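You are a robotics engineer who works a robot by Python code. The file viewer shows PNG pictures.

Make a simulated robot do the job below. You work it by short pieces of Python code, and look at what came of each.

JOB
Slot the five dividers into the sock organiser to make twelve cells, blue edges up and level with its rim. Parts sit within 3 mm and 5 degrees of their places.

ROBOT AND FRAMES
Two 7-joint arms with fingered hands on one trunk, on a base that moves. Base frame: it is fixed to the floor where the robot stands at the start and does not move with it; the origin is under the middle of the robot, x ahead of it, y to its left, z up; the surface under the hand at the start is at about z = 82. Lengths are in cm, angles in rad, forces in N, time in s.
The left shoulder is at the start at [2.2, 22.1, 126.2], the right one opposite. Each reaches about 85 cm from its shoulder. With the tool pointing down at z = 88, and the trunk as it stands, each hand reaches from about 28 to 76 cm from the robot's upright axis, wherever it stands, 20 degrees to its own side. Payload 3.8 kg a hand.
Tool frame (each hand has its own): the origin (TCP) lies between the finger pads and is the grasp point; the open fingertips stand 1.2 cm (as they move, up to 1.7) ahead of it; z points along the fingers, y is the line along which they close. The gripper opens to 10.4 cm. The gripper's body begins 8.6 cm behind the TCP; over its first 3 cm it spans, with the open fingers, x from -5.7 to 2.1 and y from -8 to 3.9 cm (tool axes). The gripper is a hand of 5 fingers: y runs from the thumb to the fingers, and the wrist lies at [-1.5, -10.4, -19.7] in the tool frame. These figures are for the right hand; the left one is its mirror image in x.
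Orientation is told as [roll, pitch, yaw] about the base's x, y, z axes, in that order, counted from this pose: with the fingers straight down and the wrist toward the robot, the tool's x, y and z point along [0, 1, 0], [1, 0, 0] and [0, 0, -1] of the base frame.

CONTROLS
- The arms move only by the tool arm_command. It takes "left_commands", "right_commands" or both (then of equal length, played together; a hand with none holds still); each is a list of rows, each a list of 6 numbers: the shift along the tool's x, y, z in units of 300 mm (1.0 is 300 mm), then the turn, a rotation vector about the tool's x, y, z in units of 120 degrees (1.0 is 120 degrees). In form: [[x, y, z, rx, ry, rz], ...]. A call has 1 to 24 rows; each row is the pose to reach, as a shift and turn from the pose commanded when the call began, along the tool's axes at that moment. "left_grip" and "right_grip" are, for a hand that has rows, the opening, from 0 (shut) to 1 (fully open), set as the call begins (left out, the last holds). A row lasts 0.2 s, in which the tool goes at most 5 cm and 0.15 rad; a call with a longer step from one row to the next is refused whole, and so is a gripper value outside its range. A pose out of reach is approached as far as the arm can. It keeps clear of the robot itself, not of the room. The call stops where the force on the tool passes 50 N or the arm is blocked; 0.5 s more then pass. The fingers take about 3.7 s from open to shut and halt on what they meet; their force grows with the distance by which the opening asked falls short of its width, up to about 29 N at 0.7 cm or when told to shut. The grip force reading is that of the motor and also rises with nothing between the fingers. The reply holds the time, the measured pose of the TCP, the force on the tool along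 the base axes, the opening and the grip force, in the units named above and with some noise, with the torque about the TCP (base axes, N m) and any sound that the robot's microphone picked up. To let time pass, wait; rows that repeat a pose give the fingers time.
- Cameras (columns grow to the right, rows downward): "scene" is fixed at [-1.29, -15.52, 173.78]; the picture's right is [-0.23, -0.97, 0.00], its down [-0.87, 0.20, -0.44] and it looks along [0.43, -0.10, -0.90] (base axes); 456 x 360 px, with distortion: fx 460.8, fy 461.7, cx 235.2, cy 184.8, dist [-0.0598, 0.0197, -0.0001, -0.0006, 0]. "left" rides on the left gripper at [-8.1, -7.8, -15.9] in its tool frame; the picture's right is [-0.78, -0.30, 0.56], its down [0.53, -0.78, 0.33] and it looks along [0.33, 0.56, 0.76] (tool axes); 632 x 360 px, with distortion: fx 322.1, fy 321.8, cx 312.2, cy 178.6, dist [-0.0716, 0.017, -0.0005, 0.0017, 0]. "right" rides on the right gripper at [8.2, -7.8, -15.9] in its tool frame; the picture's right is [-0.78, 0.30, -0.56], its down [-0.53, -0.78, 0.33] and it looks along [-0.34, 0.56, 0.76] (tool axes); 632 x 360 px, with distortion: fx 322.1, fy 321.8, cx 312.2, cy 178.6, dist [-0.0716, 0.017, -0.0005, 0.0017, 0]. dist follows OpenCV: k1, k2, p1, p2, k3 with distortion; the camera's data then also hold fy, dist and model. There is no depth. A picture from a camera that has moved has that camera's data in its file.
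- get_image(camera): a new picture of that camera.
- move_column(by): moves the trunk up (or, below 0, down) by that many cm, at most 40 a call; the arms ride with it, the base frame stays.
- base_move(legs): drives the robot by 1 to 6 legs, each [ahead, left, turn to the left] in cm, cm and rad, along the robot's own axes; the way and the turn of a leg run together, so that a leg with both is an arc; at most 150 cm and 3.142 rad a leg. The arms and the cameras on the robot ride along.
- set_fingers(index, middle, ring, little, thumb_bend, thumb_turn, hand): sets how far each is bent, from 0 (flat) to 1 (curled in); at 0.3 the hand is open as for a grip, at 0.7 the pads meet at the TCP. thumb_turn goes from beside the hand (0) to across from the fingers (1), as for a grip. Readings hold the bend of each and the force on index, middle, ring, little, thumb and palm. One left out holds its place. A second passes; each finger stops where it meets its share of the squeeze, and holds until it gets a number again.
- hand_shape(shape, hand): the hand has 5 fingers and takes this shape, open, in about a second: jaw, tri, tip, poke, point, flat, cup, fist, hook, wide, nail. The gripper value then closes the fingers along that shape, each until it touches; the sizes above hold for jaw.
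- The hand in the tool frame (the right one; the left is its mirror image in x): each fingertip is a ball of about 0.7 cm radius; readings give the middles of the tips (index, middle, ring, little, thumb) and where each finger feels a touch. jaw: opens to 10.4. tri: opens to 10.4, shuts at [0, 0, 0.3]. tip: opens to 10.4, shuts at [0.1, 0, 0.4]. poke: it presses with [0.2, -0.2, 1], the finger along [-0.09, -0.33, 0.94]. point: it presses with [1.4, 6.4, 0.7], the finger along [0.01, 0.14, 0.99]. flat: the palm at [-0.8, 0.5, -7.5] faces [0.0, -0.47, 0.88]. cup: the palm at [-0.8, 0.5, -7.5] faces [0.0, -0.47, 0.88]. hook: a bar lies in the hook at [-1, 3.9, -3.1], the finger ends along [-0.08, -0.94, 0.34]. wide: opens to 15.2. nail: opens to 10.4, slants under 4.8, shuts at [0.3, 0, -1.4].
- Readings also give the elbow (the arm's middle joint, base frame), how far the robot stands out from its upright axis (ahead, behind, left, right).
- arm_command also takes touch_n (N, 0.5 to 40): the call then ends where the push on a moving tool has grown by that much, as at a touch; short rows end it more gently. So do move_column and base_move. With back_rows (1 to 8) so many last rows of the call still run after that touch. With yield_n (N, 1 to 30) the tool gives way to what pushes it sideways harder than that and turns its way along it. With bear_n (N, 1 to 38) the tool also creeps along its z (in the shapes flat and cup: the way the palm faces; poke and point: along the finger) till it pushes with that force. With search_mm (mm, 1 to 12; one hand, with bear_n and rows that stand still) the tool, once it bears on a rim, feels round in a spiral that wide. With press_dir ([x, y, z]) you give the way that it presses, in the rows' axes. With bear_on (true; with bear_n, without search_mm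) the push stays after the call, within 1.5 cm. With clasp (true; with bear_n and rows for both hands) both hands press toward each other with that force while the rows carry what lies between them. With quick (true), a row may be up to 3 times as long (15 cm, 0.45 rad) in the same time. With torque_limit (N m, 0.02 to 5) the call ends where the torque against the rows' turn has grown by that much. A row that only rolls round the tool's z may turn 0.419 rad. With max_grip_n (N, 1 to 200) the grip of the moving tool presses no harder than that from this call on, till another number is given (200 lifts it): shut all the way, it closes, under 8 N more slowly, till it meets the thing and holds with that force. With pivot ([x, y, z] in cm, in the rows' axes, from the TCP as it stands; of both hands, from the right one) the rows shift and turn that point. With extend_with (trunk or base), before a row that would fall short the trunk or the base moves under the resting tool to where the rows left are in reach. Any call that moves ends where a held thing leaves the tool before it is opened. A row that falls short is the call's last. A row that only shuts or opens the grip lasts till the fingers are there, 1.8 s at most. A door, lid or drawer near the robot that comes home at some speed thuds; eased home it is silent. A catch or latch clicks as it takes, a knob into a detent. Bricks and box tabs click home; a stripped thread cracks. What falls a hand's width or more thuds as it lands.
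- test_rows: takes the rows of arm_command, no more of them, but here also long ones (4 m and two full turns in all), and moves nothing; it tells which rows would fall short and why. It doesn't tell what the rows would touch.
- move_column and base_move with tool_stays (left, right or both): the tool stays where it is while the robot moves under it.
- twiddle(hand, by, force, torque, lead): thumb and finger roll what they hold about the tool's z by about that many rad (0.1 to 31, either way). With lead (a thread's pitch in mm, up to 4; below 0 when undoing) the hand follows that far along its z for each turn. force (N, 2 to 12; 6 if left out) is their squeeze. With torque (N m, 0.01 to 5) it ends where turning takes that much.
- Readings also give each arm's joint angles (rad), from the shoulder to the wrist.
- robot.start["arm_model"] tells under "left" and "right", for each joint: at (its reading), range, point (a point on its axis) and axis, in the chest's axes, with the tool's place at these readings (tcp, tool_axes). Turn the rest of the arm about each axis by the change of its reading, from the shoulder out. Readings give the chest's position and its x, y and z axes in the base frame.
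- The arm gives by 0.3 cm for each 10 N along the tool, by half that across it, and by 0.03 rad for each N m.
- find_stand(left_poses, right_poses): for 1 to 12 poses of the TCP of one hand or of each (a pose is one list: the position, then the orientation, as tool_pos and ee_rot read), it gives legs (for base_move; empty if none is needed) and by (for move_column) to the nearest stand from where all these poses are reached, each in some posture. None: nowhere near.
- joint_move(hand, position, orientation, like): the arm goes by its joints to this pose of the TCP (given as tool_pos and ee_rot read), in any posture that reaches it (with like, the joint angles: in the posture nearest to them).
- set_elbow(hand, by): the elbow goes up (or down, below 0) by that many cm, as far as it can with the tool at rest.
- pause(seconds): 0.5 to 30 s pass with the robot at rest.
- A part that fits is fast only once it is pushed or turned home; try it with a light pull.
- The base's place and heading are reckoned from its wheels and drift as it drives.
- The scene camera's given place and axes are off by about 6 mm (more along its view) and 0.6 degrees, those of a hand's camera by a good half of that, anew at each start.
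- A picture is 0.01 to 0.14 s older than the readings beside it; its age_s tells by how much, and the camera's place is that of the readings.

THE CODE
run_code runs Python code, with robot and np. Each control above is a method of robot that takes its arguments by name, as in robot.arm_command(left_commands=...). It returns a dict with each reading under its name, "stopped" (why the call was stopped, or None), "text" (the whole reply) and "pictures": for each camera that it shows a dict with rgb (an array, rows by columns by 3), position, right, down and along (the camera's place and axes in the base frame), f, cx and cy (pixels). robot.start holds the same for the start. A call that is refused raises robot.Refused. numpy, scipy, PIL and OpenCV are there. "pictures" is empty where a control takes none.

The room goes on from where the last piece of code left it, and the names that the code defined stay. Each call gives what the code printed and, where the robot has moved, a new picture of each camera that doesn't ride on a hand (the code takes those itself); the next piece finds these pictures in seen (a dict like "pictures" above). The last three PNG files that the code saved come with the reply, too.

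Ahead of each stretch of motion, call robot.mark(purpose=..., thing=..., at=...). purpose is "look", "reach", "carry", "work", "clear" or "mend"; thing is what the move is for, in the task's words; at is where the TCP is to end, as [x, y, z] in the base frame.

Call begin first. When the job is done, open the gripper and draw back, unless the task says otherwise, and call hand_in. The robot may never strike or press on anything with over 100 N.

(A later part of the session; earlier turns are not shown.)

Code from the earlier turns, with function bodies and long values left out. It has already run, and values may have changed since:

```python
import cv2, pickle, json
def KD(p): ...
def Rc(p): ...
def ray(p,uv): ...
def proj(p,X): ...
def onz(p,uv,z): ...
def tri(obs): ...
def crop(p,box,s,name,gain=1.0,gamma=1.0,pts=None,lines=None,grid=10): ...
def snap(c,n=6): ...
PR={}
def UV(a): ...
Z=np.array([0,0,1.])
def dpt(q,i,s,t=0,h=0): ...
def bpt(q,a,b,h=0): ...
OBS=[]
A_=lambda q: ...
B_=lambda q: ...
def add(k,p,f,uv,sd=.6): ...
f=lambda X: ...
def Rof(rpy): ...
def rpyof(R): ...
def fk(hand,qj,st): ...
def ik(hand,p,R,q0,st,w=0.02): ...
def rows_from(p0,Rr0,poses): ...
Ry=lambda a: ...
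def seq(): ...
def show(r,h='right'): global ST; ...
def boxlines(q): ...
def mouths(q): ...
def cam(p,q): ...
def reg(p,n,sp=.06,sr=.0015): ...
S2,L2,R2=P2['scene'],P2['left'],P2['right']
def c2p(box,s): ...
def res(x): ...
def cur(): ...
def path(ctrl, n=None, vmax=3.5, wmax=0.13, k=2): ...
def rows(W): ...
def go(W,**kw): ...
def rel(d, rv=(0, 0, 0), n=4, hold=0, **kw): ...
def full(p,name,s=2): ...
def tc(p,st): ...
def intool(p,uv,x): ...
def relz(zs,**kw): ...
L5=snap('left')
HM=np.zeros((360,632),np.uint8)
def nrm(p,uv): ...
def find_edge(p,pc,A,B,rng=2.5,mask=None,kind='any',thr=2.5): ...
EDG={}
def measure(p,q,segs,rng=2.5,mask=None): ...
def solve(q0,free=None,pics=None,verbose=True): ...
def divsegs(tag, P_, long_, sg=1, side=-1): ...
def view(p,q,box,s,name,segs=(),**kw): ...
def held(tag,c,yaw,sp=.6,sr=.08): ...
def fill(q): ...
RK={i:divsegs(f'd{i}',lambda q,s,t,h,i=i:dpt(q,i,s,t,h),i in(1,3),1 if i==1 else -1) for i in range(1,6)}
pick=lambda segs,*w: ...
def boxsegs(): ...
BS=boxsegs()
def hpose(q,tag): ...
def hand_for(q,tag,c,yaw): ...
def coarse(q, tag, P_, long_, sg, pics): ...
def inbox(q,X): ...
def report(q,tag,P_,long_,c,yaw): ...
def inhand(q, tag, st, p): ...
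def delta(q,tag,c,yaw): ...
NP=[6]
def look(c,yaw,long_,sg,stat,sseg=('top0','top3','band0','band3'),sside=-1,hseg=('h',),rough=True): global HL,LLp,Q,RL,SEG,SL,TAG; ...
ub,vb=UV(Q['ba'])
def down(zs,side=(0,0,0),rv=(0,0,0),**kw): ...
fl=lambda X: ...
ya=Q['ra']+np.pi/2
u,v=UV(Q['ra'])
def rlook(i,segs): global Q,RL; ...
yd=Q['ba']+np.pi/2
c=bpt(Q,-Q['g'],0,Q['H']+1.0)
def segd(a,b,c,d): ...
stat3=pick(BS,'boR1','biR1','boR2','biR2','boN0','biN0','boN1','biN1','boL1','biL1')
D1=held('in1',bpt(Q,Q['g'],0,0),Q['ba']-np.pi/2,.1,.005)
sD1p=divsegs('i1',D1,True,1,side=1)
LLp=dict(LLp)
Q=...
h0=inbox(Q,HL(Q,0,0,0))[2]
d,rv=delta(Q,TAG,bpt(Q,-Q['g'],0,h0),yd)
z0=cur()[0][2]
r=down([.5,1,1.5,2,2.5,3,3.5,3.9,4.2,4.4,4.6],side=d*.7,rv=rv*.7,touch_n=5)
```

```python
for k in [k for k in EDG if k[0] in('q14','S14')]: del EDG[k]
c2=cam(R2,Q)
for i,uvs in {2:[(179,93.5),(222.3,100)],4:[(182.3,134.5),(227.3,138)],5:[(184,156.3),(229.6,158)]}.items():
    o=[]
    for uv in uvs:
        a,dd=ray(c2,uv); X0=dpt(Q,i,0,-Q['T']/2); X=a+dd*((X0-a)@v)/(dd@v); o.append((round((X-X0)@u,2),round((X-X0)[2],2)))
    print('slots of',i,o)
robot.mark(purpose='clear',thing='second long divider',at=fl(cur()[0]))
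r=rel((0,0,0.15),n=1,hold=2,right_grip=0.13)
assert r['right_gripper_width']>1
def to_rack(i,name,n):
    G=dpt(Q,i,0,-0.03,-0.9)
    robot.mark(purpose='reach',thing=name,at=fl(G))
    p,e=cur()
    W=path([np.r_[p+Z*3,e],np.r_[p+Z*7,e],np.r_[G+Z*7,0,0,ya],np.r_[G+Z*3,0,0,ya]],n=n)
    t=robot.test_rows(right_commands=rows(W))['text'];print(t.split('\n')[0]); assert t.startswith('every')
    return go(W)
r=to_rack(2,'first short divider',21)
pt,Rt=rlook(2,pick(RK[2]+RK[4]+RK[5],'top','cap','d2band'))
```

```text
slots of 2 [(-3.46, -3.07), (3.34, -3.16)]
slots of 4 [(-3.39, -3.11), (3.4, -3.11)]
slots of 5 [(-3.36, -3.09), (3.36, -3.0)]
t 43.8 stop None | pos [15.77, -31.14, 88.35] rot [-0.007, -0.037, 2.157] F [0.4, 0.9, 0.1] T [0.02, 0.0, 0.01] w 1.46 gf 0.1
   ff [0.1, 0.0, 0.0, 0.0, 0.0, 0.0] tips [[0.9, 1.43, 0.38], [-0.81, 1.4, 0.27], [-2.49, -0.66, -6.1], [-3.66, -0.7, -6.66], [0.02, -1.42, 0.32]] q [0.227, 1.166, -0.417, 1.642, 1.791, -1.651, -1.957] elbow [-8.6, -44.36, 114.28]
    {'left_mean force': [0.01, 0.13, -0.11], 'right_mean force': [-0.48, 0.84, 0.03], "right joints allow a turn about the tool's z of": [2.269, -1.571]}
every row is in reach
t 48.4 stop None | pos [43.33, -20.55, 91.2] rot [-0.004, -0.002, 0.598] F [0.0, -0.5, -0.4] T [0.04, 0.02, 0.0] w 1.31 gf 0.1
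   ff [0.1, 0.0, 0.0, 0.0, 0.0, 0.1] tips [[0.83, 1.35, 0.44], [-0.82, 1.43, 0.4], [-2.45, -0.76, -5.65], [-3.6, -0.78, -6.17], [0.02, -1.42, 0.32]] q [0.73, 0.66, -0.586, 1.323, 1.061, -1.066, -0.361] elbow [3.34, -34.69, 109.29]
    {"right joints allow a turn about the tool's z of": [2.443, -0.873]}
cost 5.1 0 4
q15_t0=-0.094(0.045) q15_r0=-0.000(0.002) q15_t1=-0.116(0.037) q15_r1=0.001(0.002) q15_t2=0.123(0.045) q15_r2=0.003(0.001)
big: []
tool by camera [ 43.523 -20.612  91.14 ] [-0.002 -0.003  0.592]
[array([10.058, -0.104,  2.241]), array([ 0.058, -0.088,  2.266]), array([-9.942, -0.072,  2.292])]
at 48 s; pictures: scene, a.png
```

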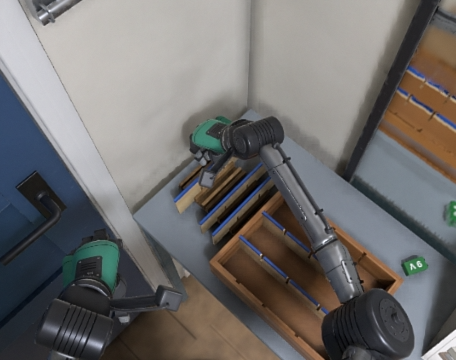

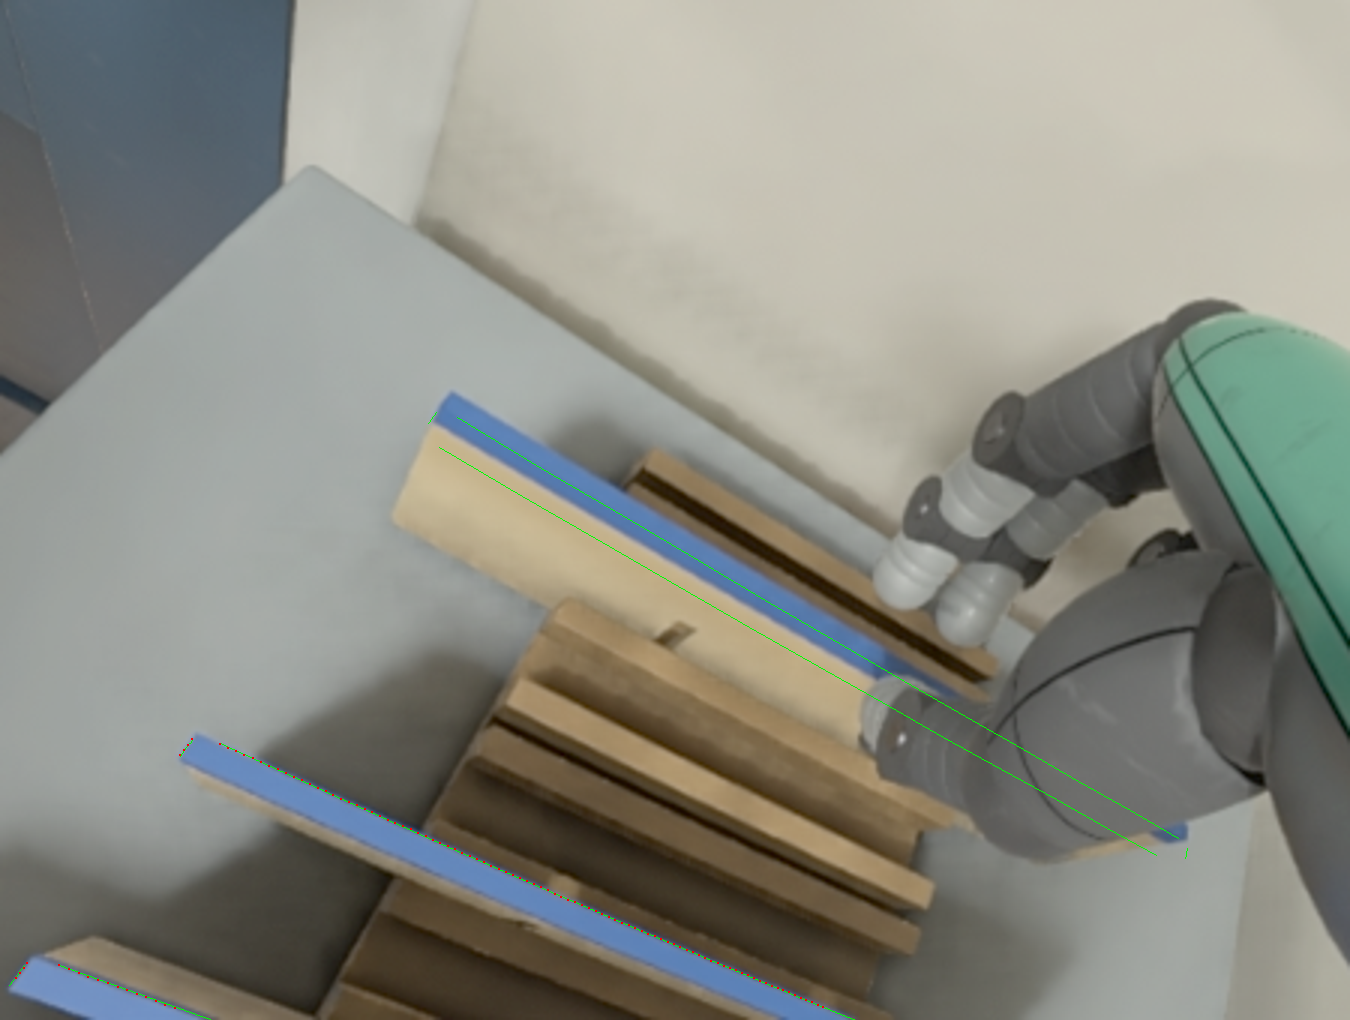

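```python
cl=cam(RL,Q); X=onz(cl,(451/3-.5,391/3+19.5),Q['rz']); lean=(X-dpt(Q,2,-Q['LS']/2,Q['T']/2)); print('lean',lean@u,lean@v)
sh=np.clip(-0.09+0.75*(lean@v)-0.05,0,.35); print(sh)
r=down([.6,1.3,2.0,2.6,3.15],side=sh*v,touch_n=3)
assert not r['stopped']
r=rel((0,0,0),n=2,right_grip=0.0)
ff=r['right_finger forces']; assert min(ff[0],ff[1])>5
robot.mark(purpose='carry',thing='first short divider',at=fl(bpt(Q,0,-Q['c1'],-.9)))
r=relz([0.5,1.4,2.6,4.2,5.9,7.3])
stat2=pick(RK[4]+RK[5],'top','cap')
look(dpt(Q,2,0,0.35,7.3),Q['ra'],False,1,stat2,sseg=('endA',))
```

```text
lean -0.040592224169632866 0.41609012164057374
0.1720675912304303
t 50.2 stop None | pos [43.59, -20.45, 87.78] rot [-0.006, -0.004, 0.6] F [0.7, 1.3, 0.2] T [-0.02, 0.01, -0.01] w 1.31 gf 0.2
   ff [0.0, 0.1, 0.0, 0.0, 0.0, 0.0] tips [[0.83, 1.35, 0.44], [-0.82, 1.43, 0.4], [-2.45, -0.76, -5.65], [-3.6, -0.78, -6.17], [0.02, -1.42, 0.32]] q [0.705, 0.623, -0.597, 1.25, 1.056, -1.0, -0.412] elbow [3.4, -33.95, 108.53]
    {"right joints allow a turn about the tool's z of": [2.443, -0.873]}
t 51.8 stop None | pos [43.62, -20.43, 87.79] rot [-0.006, -0.004, 0.598] F [0.4, 0.5, -1.0] T [0.03, -0.03, 0.0] w 0.0 gf 29.4
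   ff [14.5, 13.3, 0.0, 0.1, 27.2, 0.0] tips [[0.78, 0.61, 0.37], [-1.01, 0.6, 0.31], [-2.47, -0.74, -6.26], [-3.62, -0.65, -6.75], [-0.1, -0.56, 0.22]] q [0.705, 0.623, -0.597, 1.25, 1.054, -1.0, -0.412] elbow [3.4, -33.95, 108.53]
    {'left_mean force': [-0.04, -0.03, -0.17], 'right_mean force': [0.09, 0.23, 0.23], 'right_touch': [[0.8, 0.22, 0.39], [-1.05, 0.18, 0.35], None, None, [-0.11, -0.17, 0.24]], "right joints allow a turn about the tool's z of": [2.443, -0.873]}
t 53.7 stop None | pos [43.6, -20.53, 95.2] rot [-0.006, -0.002, 0.598] F [-0.4, 0.7, -1.1] T [0.0, 0.01, 0.04] w 0.0 gf 28.7
   ff [15.4, 13.3, 0.0, 0.1, 28.5, 0.0] tips [[0.88, 0.55, 0.37], [-1.02, 0.55, 0.46], [-2.46, -0.39, -6.59], [-3.66, -0.61, -6.98], [-0.1, -0.56, 0.22]] q [0.787, 0.689, -0.592, 1.375, 1.08, -1.136, -0.311] elbow [4.22, -34.86, 110.72]
    {'right_touch': [[0.91, 0.15, 0.4], [-0.9, 0.16, 0.33], None, None, [-0.14, -0.29, 0.16]], "right joints allow a turn about the tool's z of": [2.618, -1.047]}
cost 2.2 0 9
q16_t0=-0.008(0.079) q16_r0=0.000(0.002) q16_t1=-0.010(0.068) q16_r1=-0.000(0.002) q16_t2=0.005(0.089) q16_r2=0.000(0.002) k16_t0=43.611(0.095) k16_t1=-20.524(0.048) k16_t2=96.405(0.104) k16_r0=-0.105(0.003) k16_r1=0.027(0.004) k16_r2=-0.949(0.003)
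big: []
  end -10.3 bottom [-6.83  27.436  1.647] top [-6.686 28.07   7.595]
  end 10.3 bottom [13.796 28.03   1.087] top [13.94  28.664  7.036]
  centre top [ 3.627 28.367  7.316] bottom [ 3.483 27.733  1.367] want [ 3.597 28.515  7.084] roll,pitch,dyaw [-0.105  0.027  0.028]
  in hand k16 [-0.033  0.069 -1.154] [-0.11   0.03   0.026]
at 54 s; pictures: scene, a.png
```

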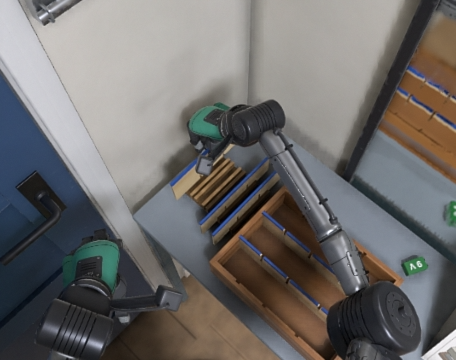

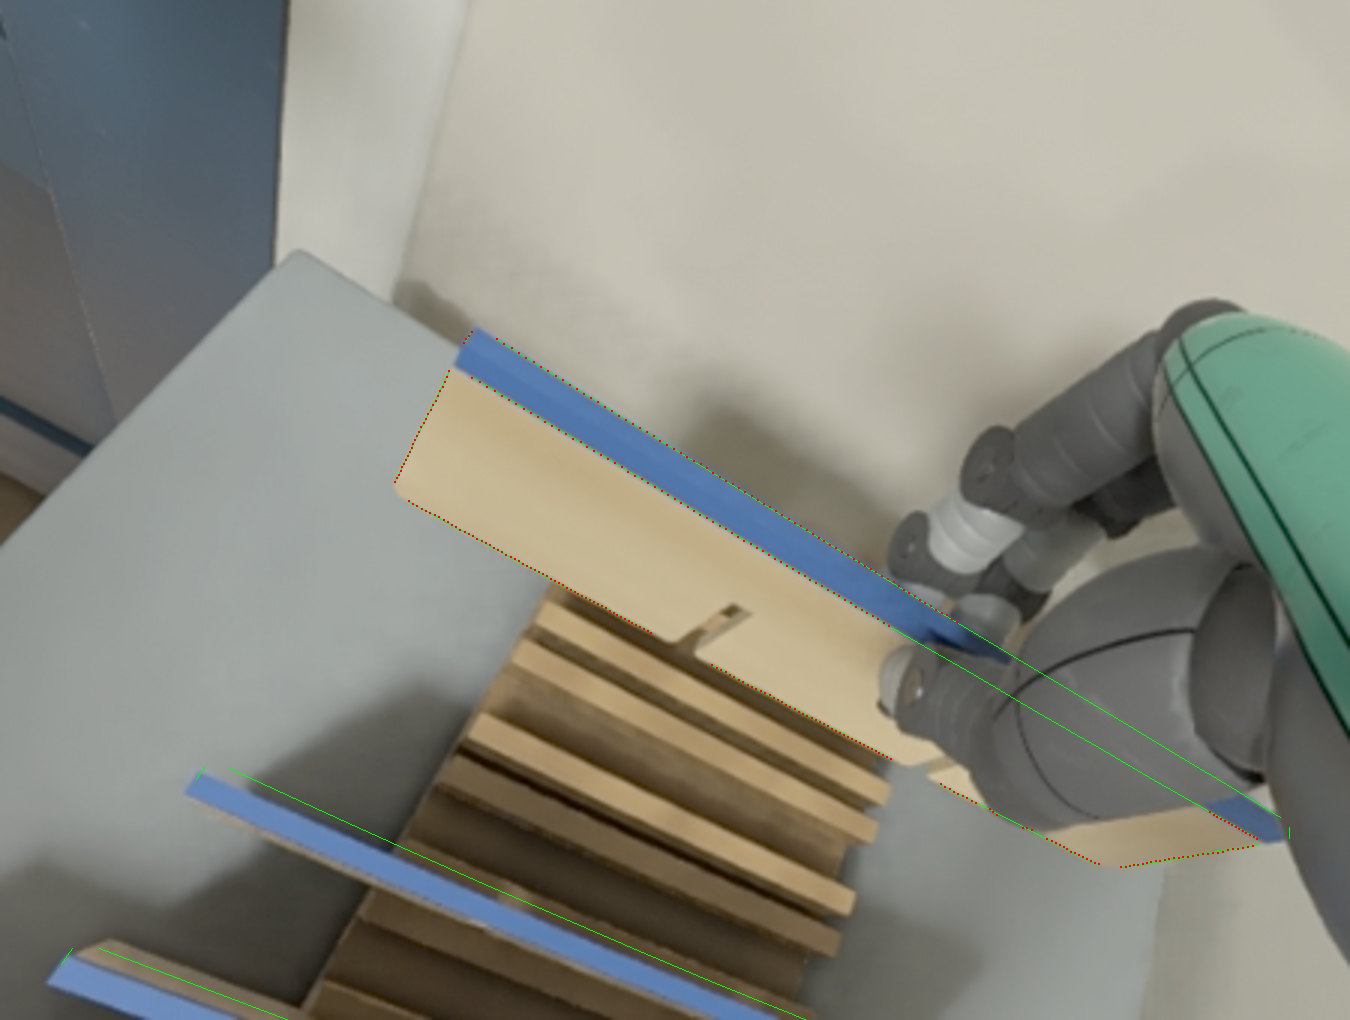

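```python
D3=held('in3',bpt(Q,-Q['g'],0,0),Q['ba']-np.pi/2,.06,.004); D1=held('in1',bpt(Q,Q['g'],0,0),Q['ba']-np.pi/2,.06,.004)
for k in PR:
    if k.startswith('in'): Q[k]=PR[k][0]
sD1=divsegs('i1',D1,True,1); sD3=divsegs('i3',D3,True,1)
def occl(pc,q,P_,pad=4):
    m=HM.copy(); Lh=q['LS']/2
    U=proj(pc,[P_(q,s,t,h) for s in np.linspace(-Lh,Lh,5) for t in(-.2,.2) for h in(0,-q['H'])]); mm=np.zeros_like(m)
    cv2.fillConvexPoly(mm,cv2.convexHull(U.astype(np.int32)),1); return m|cv2.dilate(mm,np.ones((2*pad+1,)*2,np.uint8))
statS=pick(BS,'boN','biN','boL','boF','biF','biL0')+pick(sD1+sD3,'top','cap')
def look2(c,yaw,hseg=('h',),rough=True,new=True):
    global Q,RL,SL,LLp,HL,TAG,SEG
    if new:
        NP[0]+=1;n=NP[0];TAG=f'k{n:02d}'
        RL=snap('right');SL=snap('scene');LLp=snap('left');reg(RL,f'q{n:02d}',.15,.003);SL['id']=f'S{n}';reg(LLp,f'ql{n}',.09,.002)
        HL=held(TAG,c,yaw,.6,.03);Q=fill(Q);SEG=divsegs('h',HL,False)
    for rng,ss in ((6,pick(statS,'bo','biN')),(3,statS),(1.5,statS)):
        got=measure(RL,Q,ss,rng,occl(cam(RL,Q),Q,HL,10)); Q=solve(Q,[RL['id'],TAG]+(['in'] if rng<2 else []),[RL],False)
    if rough: Q=coarse(Q,TAG,HL,False,1,[RL])
    for rng in (4,3,1.5):
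        g2=measure(RL,Q,pick(SEG,*hseg),rng,HM); Q=solve(Q,[TAG,RL['id']],[RL],rng==1.5)
    print(got,g2)
    report(Q,TAG,HL,False,inbox(Q,c),yaw); inhand(Q,TAG,ST,RL)
    print('  long dividers',inbox(Q,D1(Q,0)),inbox(Q,D3(Q,0)))
    view(RL,Q,(0,20,450,360),3,'a.png',SEG+[s for s in statS if s[0] in got],grid=0,gamma=.6)
def carry_short(k,n):
    global c,yd
    yd=Q['ba']; c=bpt(Q,0,-Q[k],Q['H']+1.1)
    tg=hand_for(Q,TAG,c,yd); p,e=cur(); print(tg)
    W=path([np.r_[p+Z*2.5-v*1,e],tg+[0,0,2.5,0,0,0],tg],n=n)
    t=robot.test_rows(right_commands=rows(W))['text']; assert t.startswith('every'),t
    go(W); look2(c,yd)
carry_short('c1',12)
view(LLp,Q,(480,0,632,200),4,'b.png',divsegs('h',HL,False,1,1),grid=0)
```

```text
[ 24.811 -28.865  94.974  -0.031  -0.108   0.569]
t 56.5 stop None | pos [24.72, -28.61, 95.02] rot [-0.02, -0.107, 0.56] F [-0.4, 0.1, -1.6] T [-0.01, 0.03, 0.01] w 0.0 gf 28.9
   ff [15.8, 13.3, 0.0, 0.0, 29.0, 0.1] tips [[0.85, 0.58, 0.4], [-1.02, 0.55, 0.46], [-2.46, -0.39, -6.59], [-3.66, -0.61, -6.98], [-0.14, -0.73, 0.15]] q [-0.056, 1.822, -0.445, 2.098, 1.641, -0.229, -0.173] elbow [-10.68, -46.62, 131.93]
    {'right_touch': [[0.95, 0.07, 0.34], [-1.0, 0.19, 0.26], None, None, [-0.12, -0.16, 0.36]], "right joints allow a turn about the tool's z of": [0.0, 0.0]}
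cost 2.5 0 21
q17_t0=-0.023(0.045) q17_r0=0.000(0.002) q17_t1=-0.083(0.039) q17_r1=0.001(0.002) q17_t2=0.014(0.022) q17_r2=0.000(0.001) k17_t0=24.796(0.027) k17_t1=-28.774(0.033) k17_t2=96.099(0.051) k17_r0=-0.011(0.003) k17_r1=0.011(0.004) k17_r2=-0.969(0.003)
big: []
['boL0', 'boL1', 'boF2', 'biF2', 'boN1', 'biN1', 'boN2', 'biN2', 'i1top1', 'i3top1', 'i3cap11', 'i3top2', 'i3cap20'] ['htop0', 'hband0', 'hcap00', 'hbotA', 'hbotB', 'hbotM', 'hendA', 'hendB']
  end -10.3 bottom [-10.438   8.003   1.137] top [-10.374   8.067   7.12 ]
  end 10.3 bottom [10.203  8.178  0.916] top [10.266  8.242  6.899]
  centre top [-0.054  8.155  7.01 ] bottom [-0.118  8.09   1.026] want [0.    8.002 7.084] roll,pitch,dyaw [-0.011  0.011  0.009]
  in hand k17 [-0.042  0.071 -1.164] [-0.117  0.036  0.04 ]
  long dividers [ 3.449 -0.     0.024] [-3.334 -0.021  0.016]
at 57 s; pictures: scene, a.png, b.png
```

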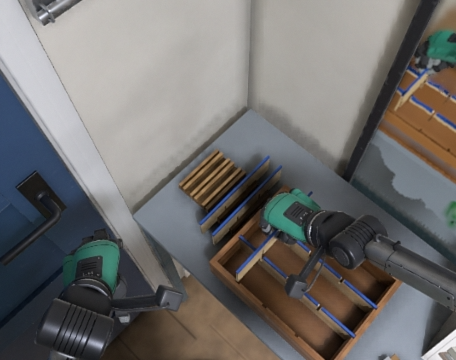

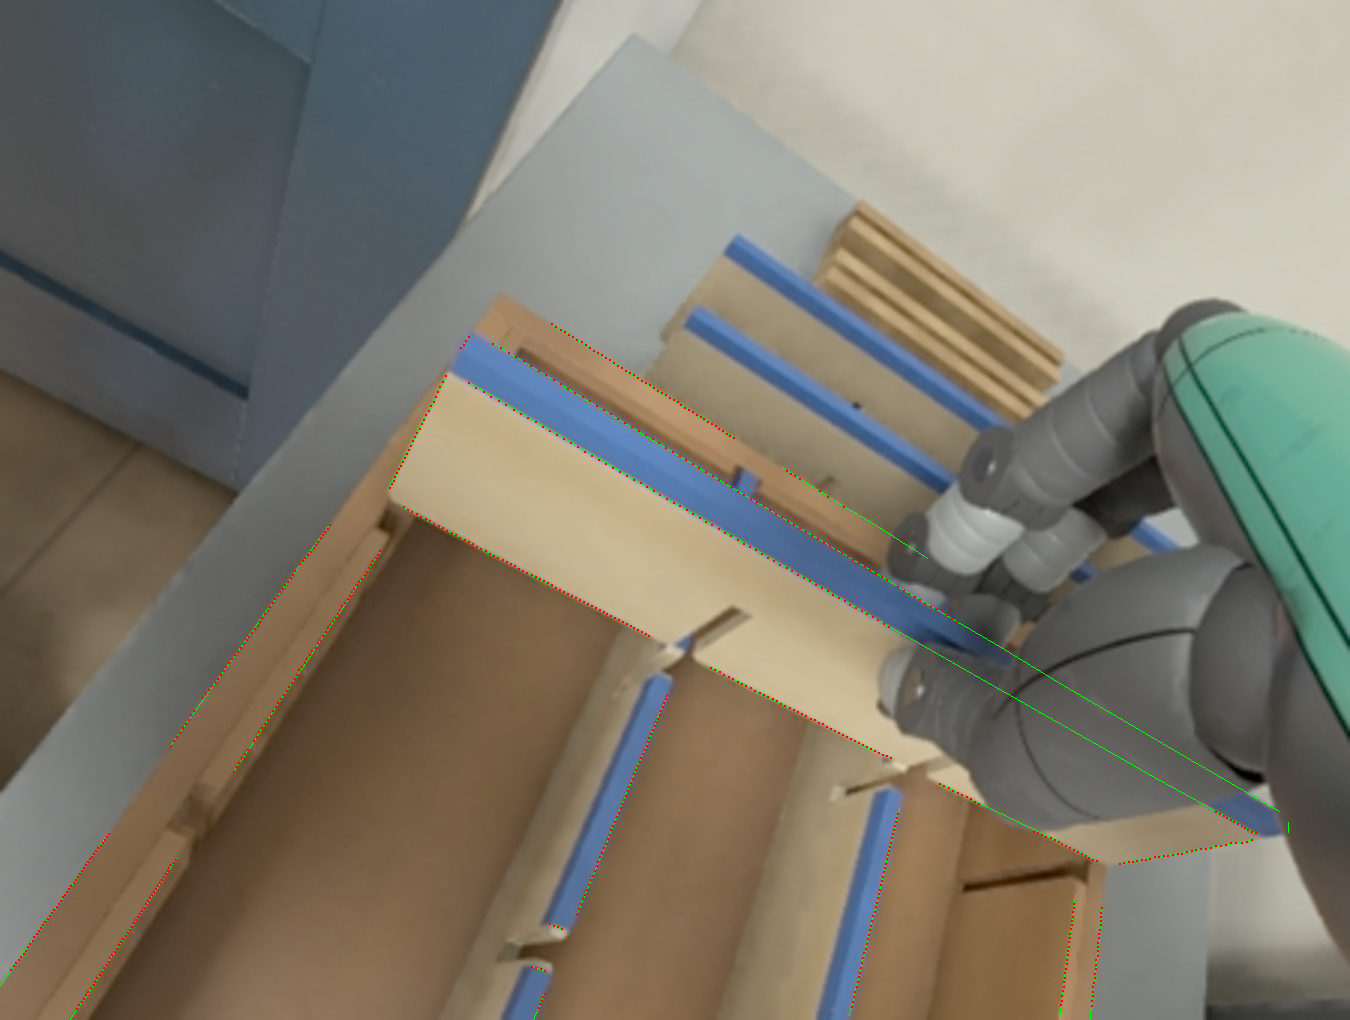

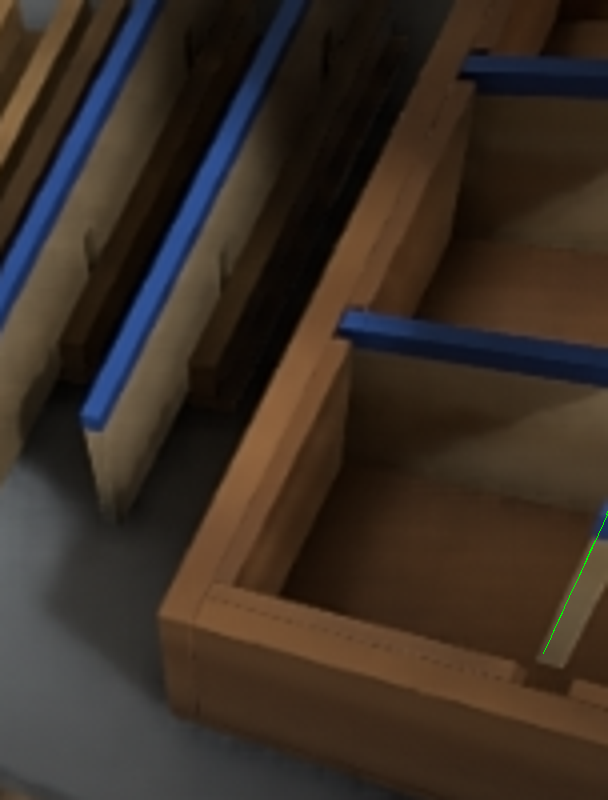

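```python
h0=inbox(Q,HL(Q,0,0,0))[2]
d,rv=delta(Q,TAG,bpt(Q,0,-Q['c1'],h0),yd); print(d,rv); z0=cur()[0][2]
R=Rof(cur()[1]); t=robot.test_rows(right_commands=[list(np.r_[R.T@(d-Z*z)/30,R.T@rv/np.radians(120)]) for z in np.arange(.5,7.6,.5)])['text']; print(t)
assert t.startswith('every')
r=down([.3,.6,.9,1.2,1.5,1.9,2.3,2.7],side=d,rv=rv,touch_n=3)
look2(bpt(Q,0,-Q['c1'],h0-(z0-cur()[0][2])),yd,hseg=('top','band','cap','bot'))
```

```text
[-0.079 -0.132 -0.001] [-0.003 -0.015 -0.009]
every row is in reach
right fingertips at the last pose, as now bent (base frame): [[24.7, -27.8, 87.1], [25.8, -29.4, 87.2], [24.8, -31.4, 94.1], [25.3, -32.6, 94.5], [24.2, -29.3, 87.2]]
t 58.6 stop None | pos [24.66, -28.99, 92.19] rot [-0.036, -0.122, 0.554] F [-0.7, 0.4, -0.2] T [0.01, -0.03, 0.0] w 0.0 gf 28.9
   ff [15.1, 13.6, 0.1, 0.0, 28.9, 0.1] tips [[0.8, 0.5, 0.33], [-0.78, 0.58, 0.41], [-2.46, -0.39, -6.59], [-3.66, -0.61, -6.98], [0.01, -0.63, 0.17]] q [-0.124, 1.74, -0.428, 2.066, 1.412, -0.202, -0.031] elbow [-10.83, -46.83, 129.32]
    {'right_touch': [[0.8, 0.11, 0.42], [-0.79, 0.18, 0.37], None, None, [-0.04, -0.18, 0.29]], "right joints allow a turn about the tool's z of": [0.0, 0.0]}
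cost 4.6 0 24
q18_t0=-0.011(0.034) q18_r0=0.001(0.001) q18_t1=-0.222(0.029) q18_r1=0.000(0.001) q18_t2=0.037(0.016) q18_r2=0.000(0.001) k18_t0=24.596(0.147) k18_t1=-28.974(0.124) k18_t2=93.504(0.282) k18_r0=0.006(0.010) k18_r1=-0.012(0.010) k18_r2=-0.972(0.006)
big: []
['boL0', 'biL0', 'boL1', 'boF2', 'biF2', 'boN1', 'biN1', 'boN2', 'biN2', 'boN3', 'biN3', 'i1top1', 'i3top0', 'i3cap00', 'i3top1', 'i3cap11', 'i3top2', 'i3cap20'] ['htop0', 'hband0', 'hcap00', 'hbotA', 'hbotB', 'hbotM']
  end -10.3 bottom [-10.249   7.857  -1.692] top [-10.319   7.823   4.292]
  end 10.3 bottom [10.392  7.966 -1.447] top [10.321  7.931  4.536]
  centre top [0.001 7.877 4.414] bottom [ 0.072  7.912 -1.569] want [0.    8.002 4.18 ] roll,pitch,dyaw [ 0.006 -0.012  0.005]
  in hand k18 [-0.026 -0.027 -1.349] [-0.115  0.03   0.045]
  long dividers [ 3.443 -0.     0.025] [-3.344 -0.025  0.043]
at 59 s; pictures: scene, a.png
```

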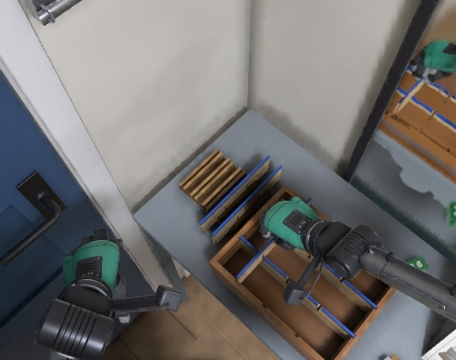

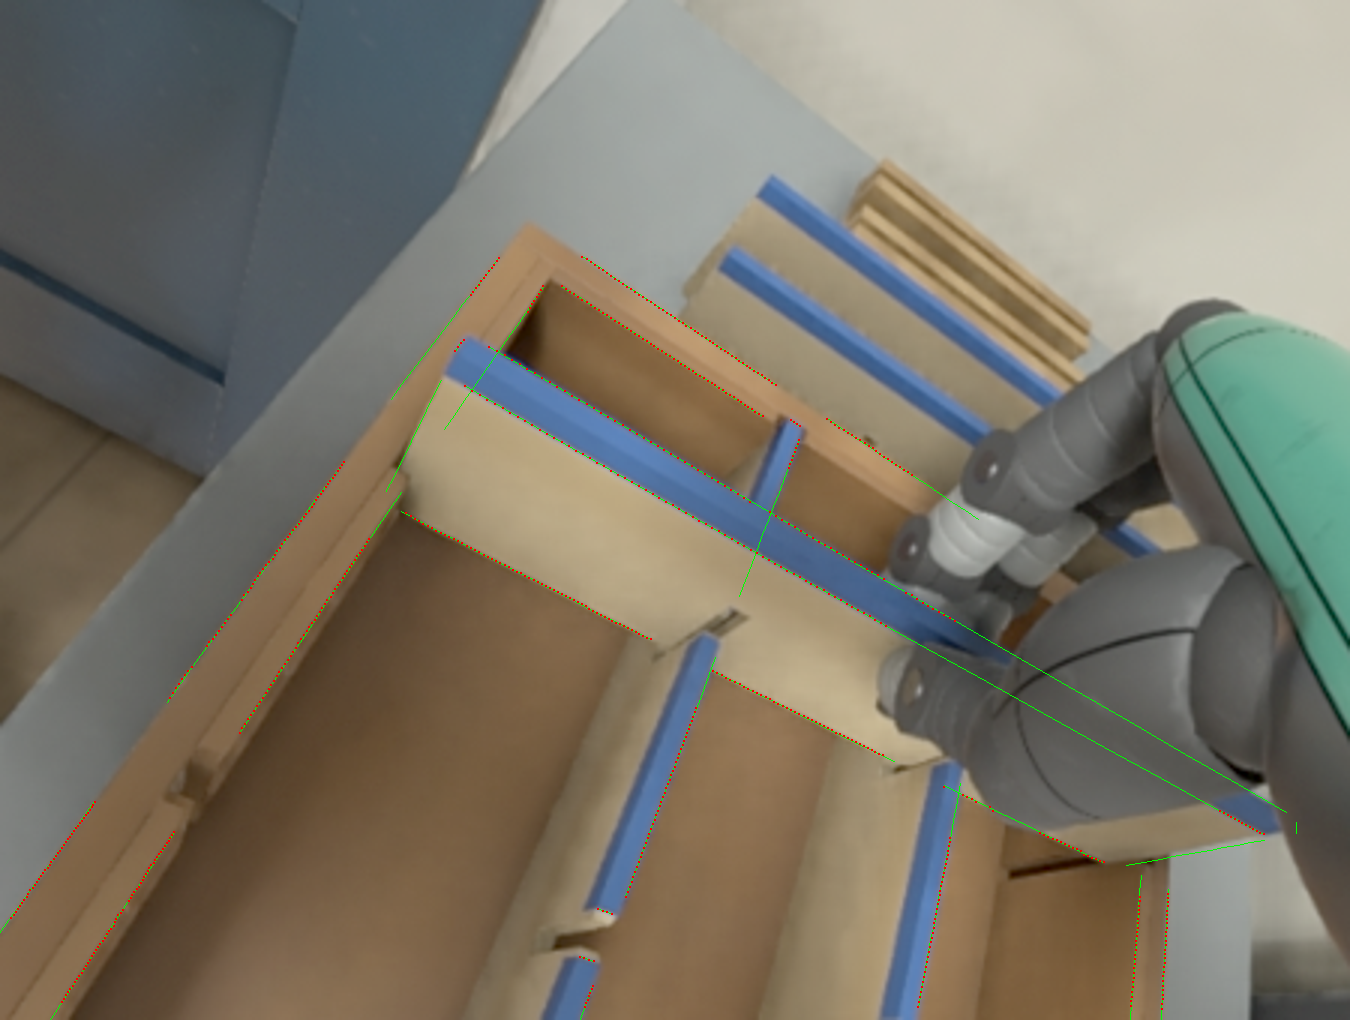

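```python
z0=cur()[0][2]
r=down([.4,.8,1.2,1.6,2,2.5,3,3.5,3.9,4.2,4.4,4.6],side=.03*vb,touch_n=5)
look2(bpt(Q,0,-Q['c1'],4.22-(z0-cur()[0][2])),yd,hseg=('top','band','cap','bot'),rough=False)
crop(LLp,(500,0,632,200),5,'b.png',grid=0,gamma=.6)
```

```text
t 61.8 stop stopped in row 12 (right hand): the force on the tool changed by as much as was asked; the commanded pose now lies on the row's line, as far along as the tool got | pos [24.61, -28.83, 87.91] rot [-0.036, -0.122, 0.554] F [-0.4, 0.5, 1.4] T [0.03, -0.01, 0.01] w 0.0 gf 28.8
   ff [15.3, 13.4, 0.1, 0.0, 28.8, 0.0] tips [[0.8, 0.5, 0.33], [-0.78, 0.58, 0.41], [-2.46, -0.39, -6.59], [-3.66, -0.61, -6.98], [0.01, -0.63, 0.17]] q [-0.147, 1.541, -0.414, 1.986, 1.299, -0.274, -0.086] elbow [-11.26, -47.18, 123.69]
    {'right_touch': [[0.87, 0.09, 0.43], [-0.87, 0.2, 0.37], None, None, [0.02, -0.22, 0.26]], "right joints allow a turn about the tool's z of": [0.0, 0.0], 'stopped in row 12 (right hand)': "the force on the tool changed by as much as was asked; the commanded pose now lies on the row's line, as far along as the tool got"}
cost 5.2 0 24
q19_t0=0.042(0.022) q19_r0=0.001(0.001) q19_t1=-0.138(0.019) q19_r1=-0.000(0.001) q19_t2=0.201(0.011) q19_r2=0.001(0.001) k19_t0=24.571(0.147) k19_t1=-28.931(0.125) k19_t2=89.308(0.281) k19_r0=0.003(0.010) k19_r1=-0.002(0.010) k19_r2=-0.981(0.006)
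big: []
['boL0', 'biL0', 'boL1', 'boF2', 'biF2', 'boN1', 'biN1', 'boN2', 'biN2', 'boN3', 'biN3', 'i1top1', 'i3top0', 'i3cap00', 'i3top1', 'i3cap11', 'i3top2', 'i3cap20'] ['htop0', 'hband0', 'hcap00', 'hbotA', 'hbotB', 'hbotM']
  end -10.3 bottom [-10.358   7.938  -5.786] top [-10.37    7.919   0.198]
  end 10.3 bottom [10.283  7.861 -5.746] top [10.272  7.843  0.238]
  centre top [-0.049  7.881  0.218] bottom [-0.037  7.899 -5.766] want [ 0.     8.002 -0.06 ] roll,pitch,dyaw [ 0.003 -0.002 -0.004]
  in hand k19 [ 0.009 -0.033 -1.359] [-0.116  0.037  0.035]
  long dividers [ 3.428 -0.     0.018] [-3.383 -0.028  0.034]
at 62 s; pictures: scene, a.png, b.png
```

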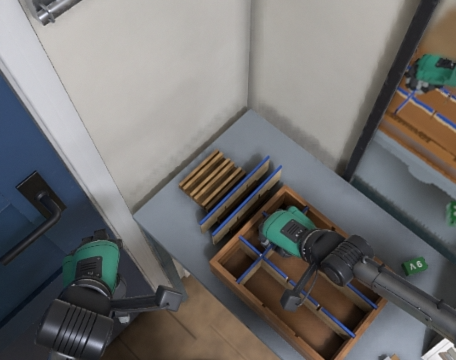

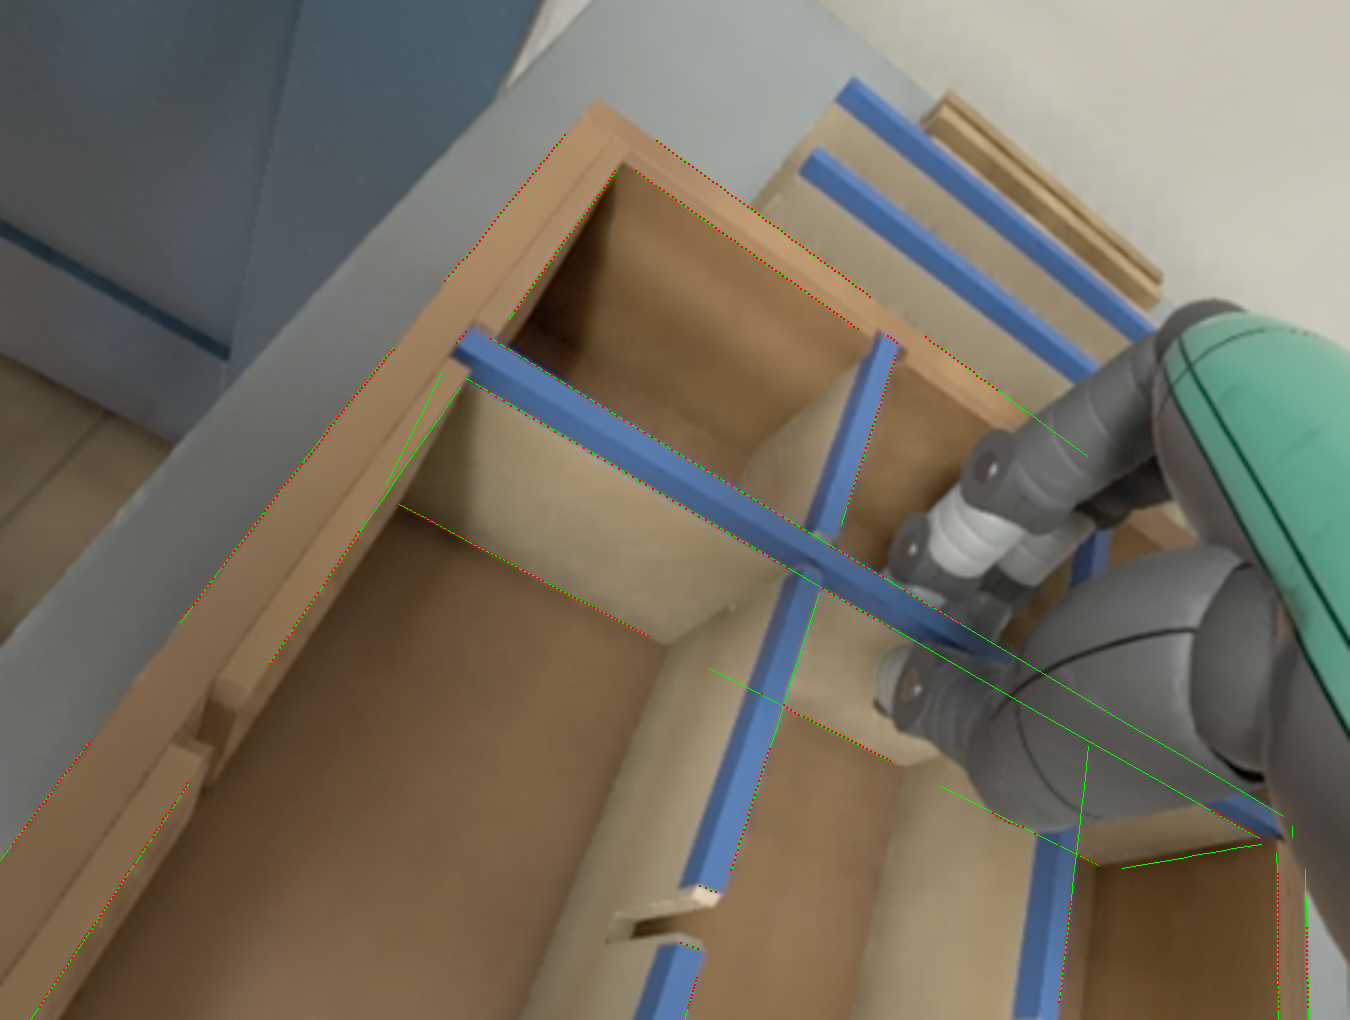

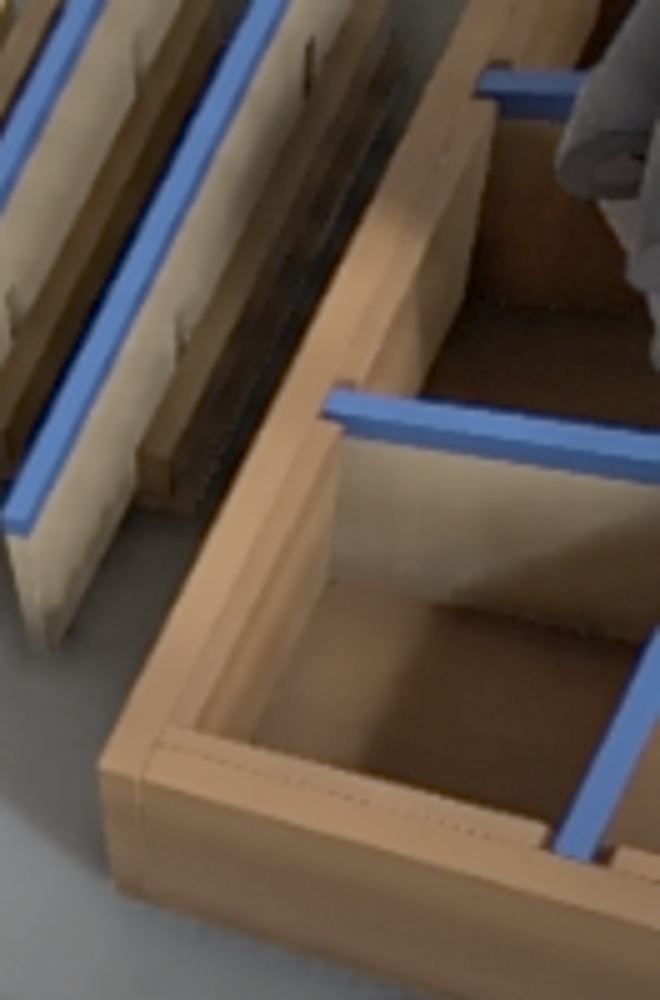

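```python
robot.mark(purpose='clear',thing='first short divider',at=fl(cur()[0]))
r=rel((0,0,0.15),n=1,hold=2,right_grip=0.13)
assert r['right_gripper_width']>1
r=to_rack(4,'second short divider',12)
pt,Rt=rlook(4,pick(RK[4]+RK[5],'top','cap','d4band')+pick(BS,'boL'))
```

```text
t 62.9 stop None | pos [24.59, -28.9, 87.98] rot [-0.036, -0.122, 0.554] F [-0.7, -0.5, -0.2] T [0.0, 0.02, -0.03] w 1.27 gf 0.0
   ff [0.0, 0.0, 0.0, 0.0, 0.0, 0.0] tips [[0.89, 1.38, 0.41], [-0.78, 1.32, 0.39], [-2.46, -0.57, -6.04], [-3.7, -0.66, -6.73], [-0.03, -1.52, 0.38]] q [-0.147, 1.545, -0.414, 1.988, 1.299, -0.271, -0.084] elbow [-11.65, -47.31, 123.83]
    {'left_mean force': [-0.02, -0.1, 0.13], 'right_mean force': [0.0, 0.32, 0.04], "right joints allow a turn about the tool's z of": [0.0, 0.0]}
every row is in reach
t 65.8 stop None | pos [37.83, -24.39, 90.92] rot [0.005, -0.002, 0.595] F [0.7, 0.2, 0.0] T [0.0, 0.01, -0.01] w 1.27 gf 0.0
   ff [0.1, 0.0, 0.1, 0.0, 0.0, 0.0] tips [[0.89, 1.38, 0.41], [-0.93, 1.43, 0.35], [-2.52, -0.7, -5.6], [-3.54, -0.84, -6.18], [-0.03, -1.52, 0.38]] q [0.543, 0.867, -0.517, 1.548, 1.168, -1.028, -0.333] elbow [-2.27, -39.33, 110.05]
    {"right joints allow a turn about the tool's z of": [3.142, -1.571]}
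cost 18.6 0 9
q20_t0=0.120(0.040) q20_r0=0.001(0.002) q20_t1=-0.032(0.033) q20_r1=-0.001(0.002) q20_t2=-0.021(0.020) q20_r2=0.006(0.001)
big: [(('q20', 'd4band0'), [2.0, -0.1]), (('q20', 'd5top0'), [3.1, -0.1])]
tool by camera [ 37.947 -24.395  90.988] [ 0.009 -0.004  0.595]
[array([10.058, -0.145,  2.201]), array([ 0.058, -0.151,  2.115]), array([-9.942, -0.157,  2.029])]
at 66 s; pictures: scene, a.png
```

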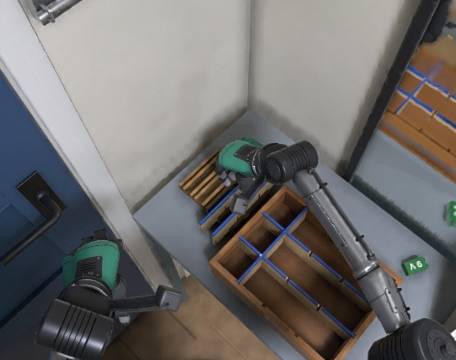

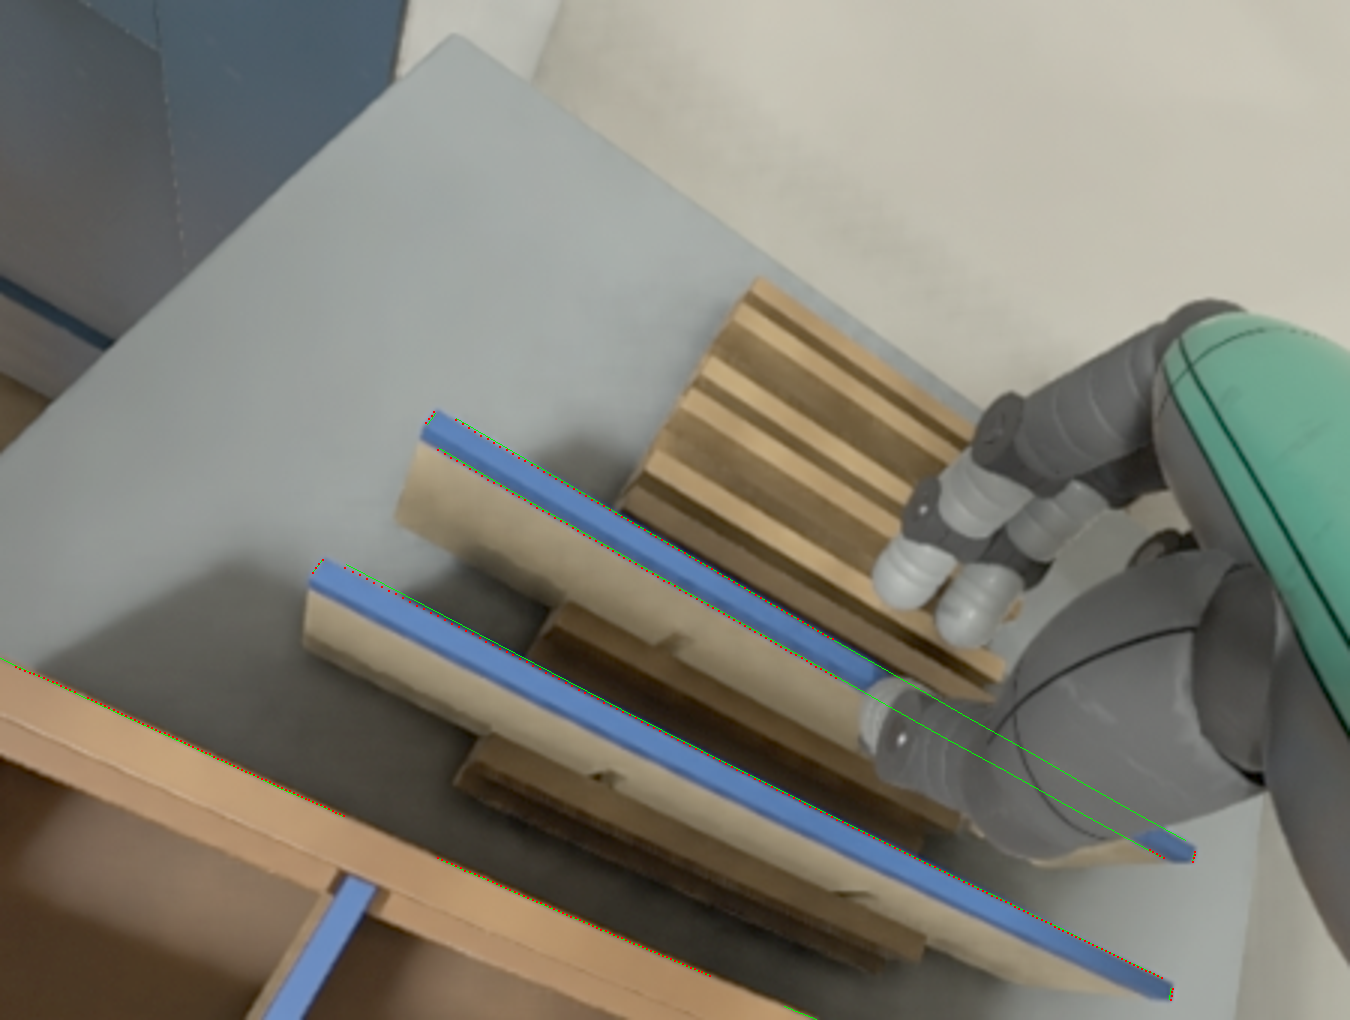

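```python
r=down([.6,1.2,1.8,2.4,2.9],side=-.07*v,rv=(-.007,.003,0),touch_n=3)
assert not r['stopped']
r=rel((0,0,0),n=2,right_grip=0.0)
ff=r['right_finger forces']; assert min(ff[0],ff[1])>5
robot.mark(purpose='carry',thing='second short divider',at=fl(bpt(Q,0,-Q['c2'],-.9)))
r=relz([0.5,1.4,2.6,4.2,5.9,7.3])
look(dpt(Q,4,0,0.1,7.3),Q['ra'],False,1,pick(RK[5],'top','cap')+pick(BS,'boL'),sseg=('endA',))
p,e=cur()
for k in('c2','c3'):
    tg=hand_for(Q,TAG,bpt(Q,0,-Q[k],Q['H']+1.1),Q['ba'])
    W=path([np.r_[p+Z*2.5-v*1,e],tg+[0,0,2.5,0,0,0],tg],n=13)
    print(k,robot.test_rows(right_commands=rows(list(W)+[tg-[0,0,z,0,0,0] for z in range(1,9)]))['text'].split('\n')[0])
```

```text
t 67.3 stop None | pos [37.69, -24.51, 88.09] rot [0.0, 0.006, 0.597] F [0.8, 1.0, -0.3] T [-0.04, 0.03, 0.01] w 1.27 gf 0.0
   ff [0.1, 0.1, 0.0, 0.1, 0.0, 0.0] tips [[0.89, 1.38, 0.41], [-0.93, 1.43, 0.35], [-2.52, -0.7, -5.6], [-3.54, -0.84, -6.18], [-0.03, -1.52, 0.38]] q [0.518, 0.841, -0.534, 1.508, 1.147, -0.981, -0.361] elbow [-2.16, -38.84, 109.28]
    {"right joints allow a turn about the tool's z of": [3.142, -1.396]}
t 68.5 stop None | pos [37.73, -24.51, 88.07] rot [0.002, 0.003, 0.597] F [-0.2, -0.6, -0.3] T [0.03, -0.01, -0.01] w 0.0 gf 29.3
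   ff [14.6, 13.3, 0.0, 0.1, 27.5, 0.0] tips [[0.62, 0.59, 0.4], [-1.01, 0.66, 0.39], [-2.51, -0.74, -5.99], [-3.57, -0.8, -6.41], [-0.08, -0.58, 0.31]] q [0.517, 0.841, -0.534, 1.506, 1.147, -0.979, -0.363] elbow [-2.16, -38.84, 109.28]
    {'left_mean force': [0.01, 0.03, -0.09], 'right_mean force': [-0.32, 0.06, 0.35], 'right_touch': [[0.68, 0.2, 0.37], [-1.0, 0.24, 0.25], None, None, [-0.14, -0.11, 0.37]], "right joints allow a turn about the tool's z of": [3.142, -1.396]}
t 70.3 stop None | pos [37.78, -24.26, 95.34] rot [-0.002, 0.004, 0.594] F [0.0, 0.6, -0.7] T [0.04, 0.02, -0.01] w 0.0 gf 28.8
   ff [14.8, 13.1, 0.1, 0.0, 28.0, 0.1] tips [[0.79, 0.67, 0.4], [-0.93, 0.7, 0.38], [-2.47, -0.5, -6.58], [-3.72, -0.59, -6.97], [0.05, -0.65, 0.25]] q [0.593, 0.897, -0.494, 1.613, 1.176, -1.121, -0.279] elbow [-1.2, -40.01, 111.33]
    {'right_touch': [[0.76, 0.19, 0.39], [-0.87, 0.31, 0.31], None, None, [-0.01, -0.19, 0.35]], "right joints allow a turn about the tool's z of": [1.92, -1.571]}
cost 8.2 0 15
q21_t0=0.032(0.050) q21_r0=0.000(0.002) q21_t1=-0.036(0.040) q21_r1=-0.000(0.002) q21_t2=-0.028(0.037) q21_r2=0.002(0.001) k21_t0=37.988(0.024) k21_t1=-24.351(0.031) k21_t2=96.118(0.063) k21_r0=-0.051(0.003) k21_r1=0.006(0.004) k21_r2=-0.971(0.002)
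big: [(('q21', 'd5top0'), [3.0, 0.3])]
  end -10.3 bottom [-6.7   21.189  1.116] top [-6.666 21.496  7.092]
  end 10.3 bottom [13.941 21.329  0.989] top [13.976 21.635  6.965]
  centre top [ 3.655 21.565  7.028] bottom [ 3.621 21.259  1.053] want [ 3.593 21.465  7.084] roll,pitch,dyaw [-0.051  0.006  0.006]
  in hand k21 [-0.048  0.03  -0.786] [-0.05   0.006  0.006]
c2 every row is in reach
c3 every row is in reach
at 70 s; pictures: scene, a.png
```

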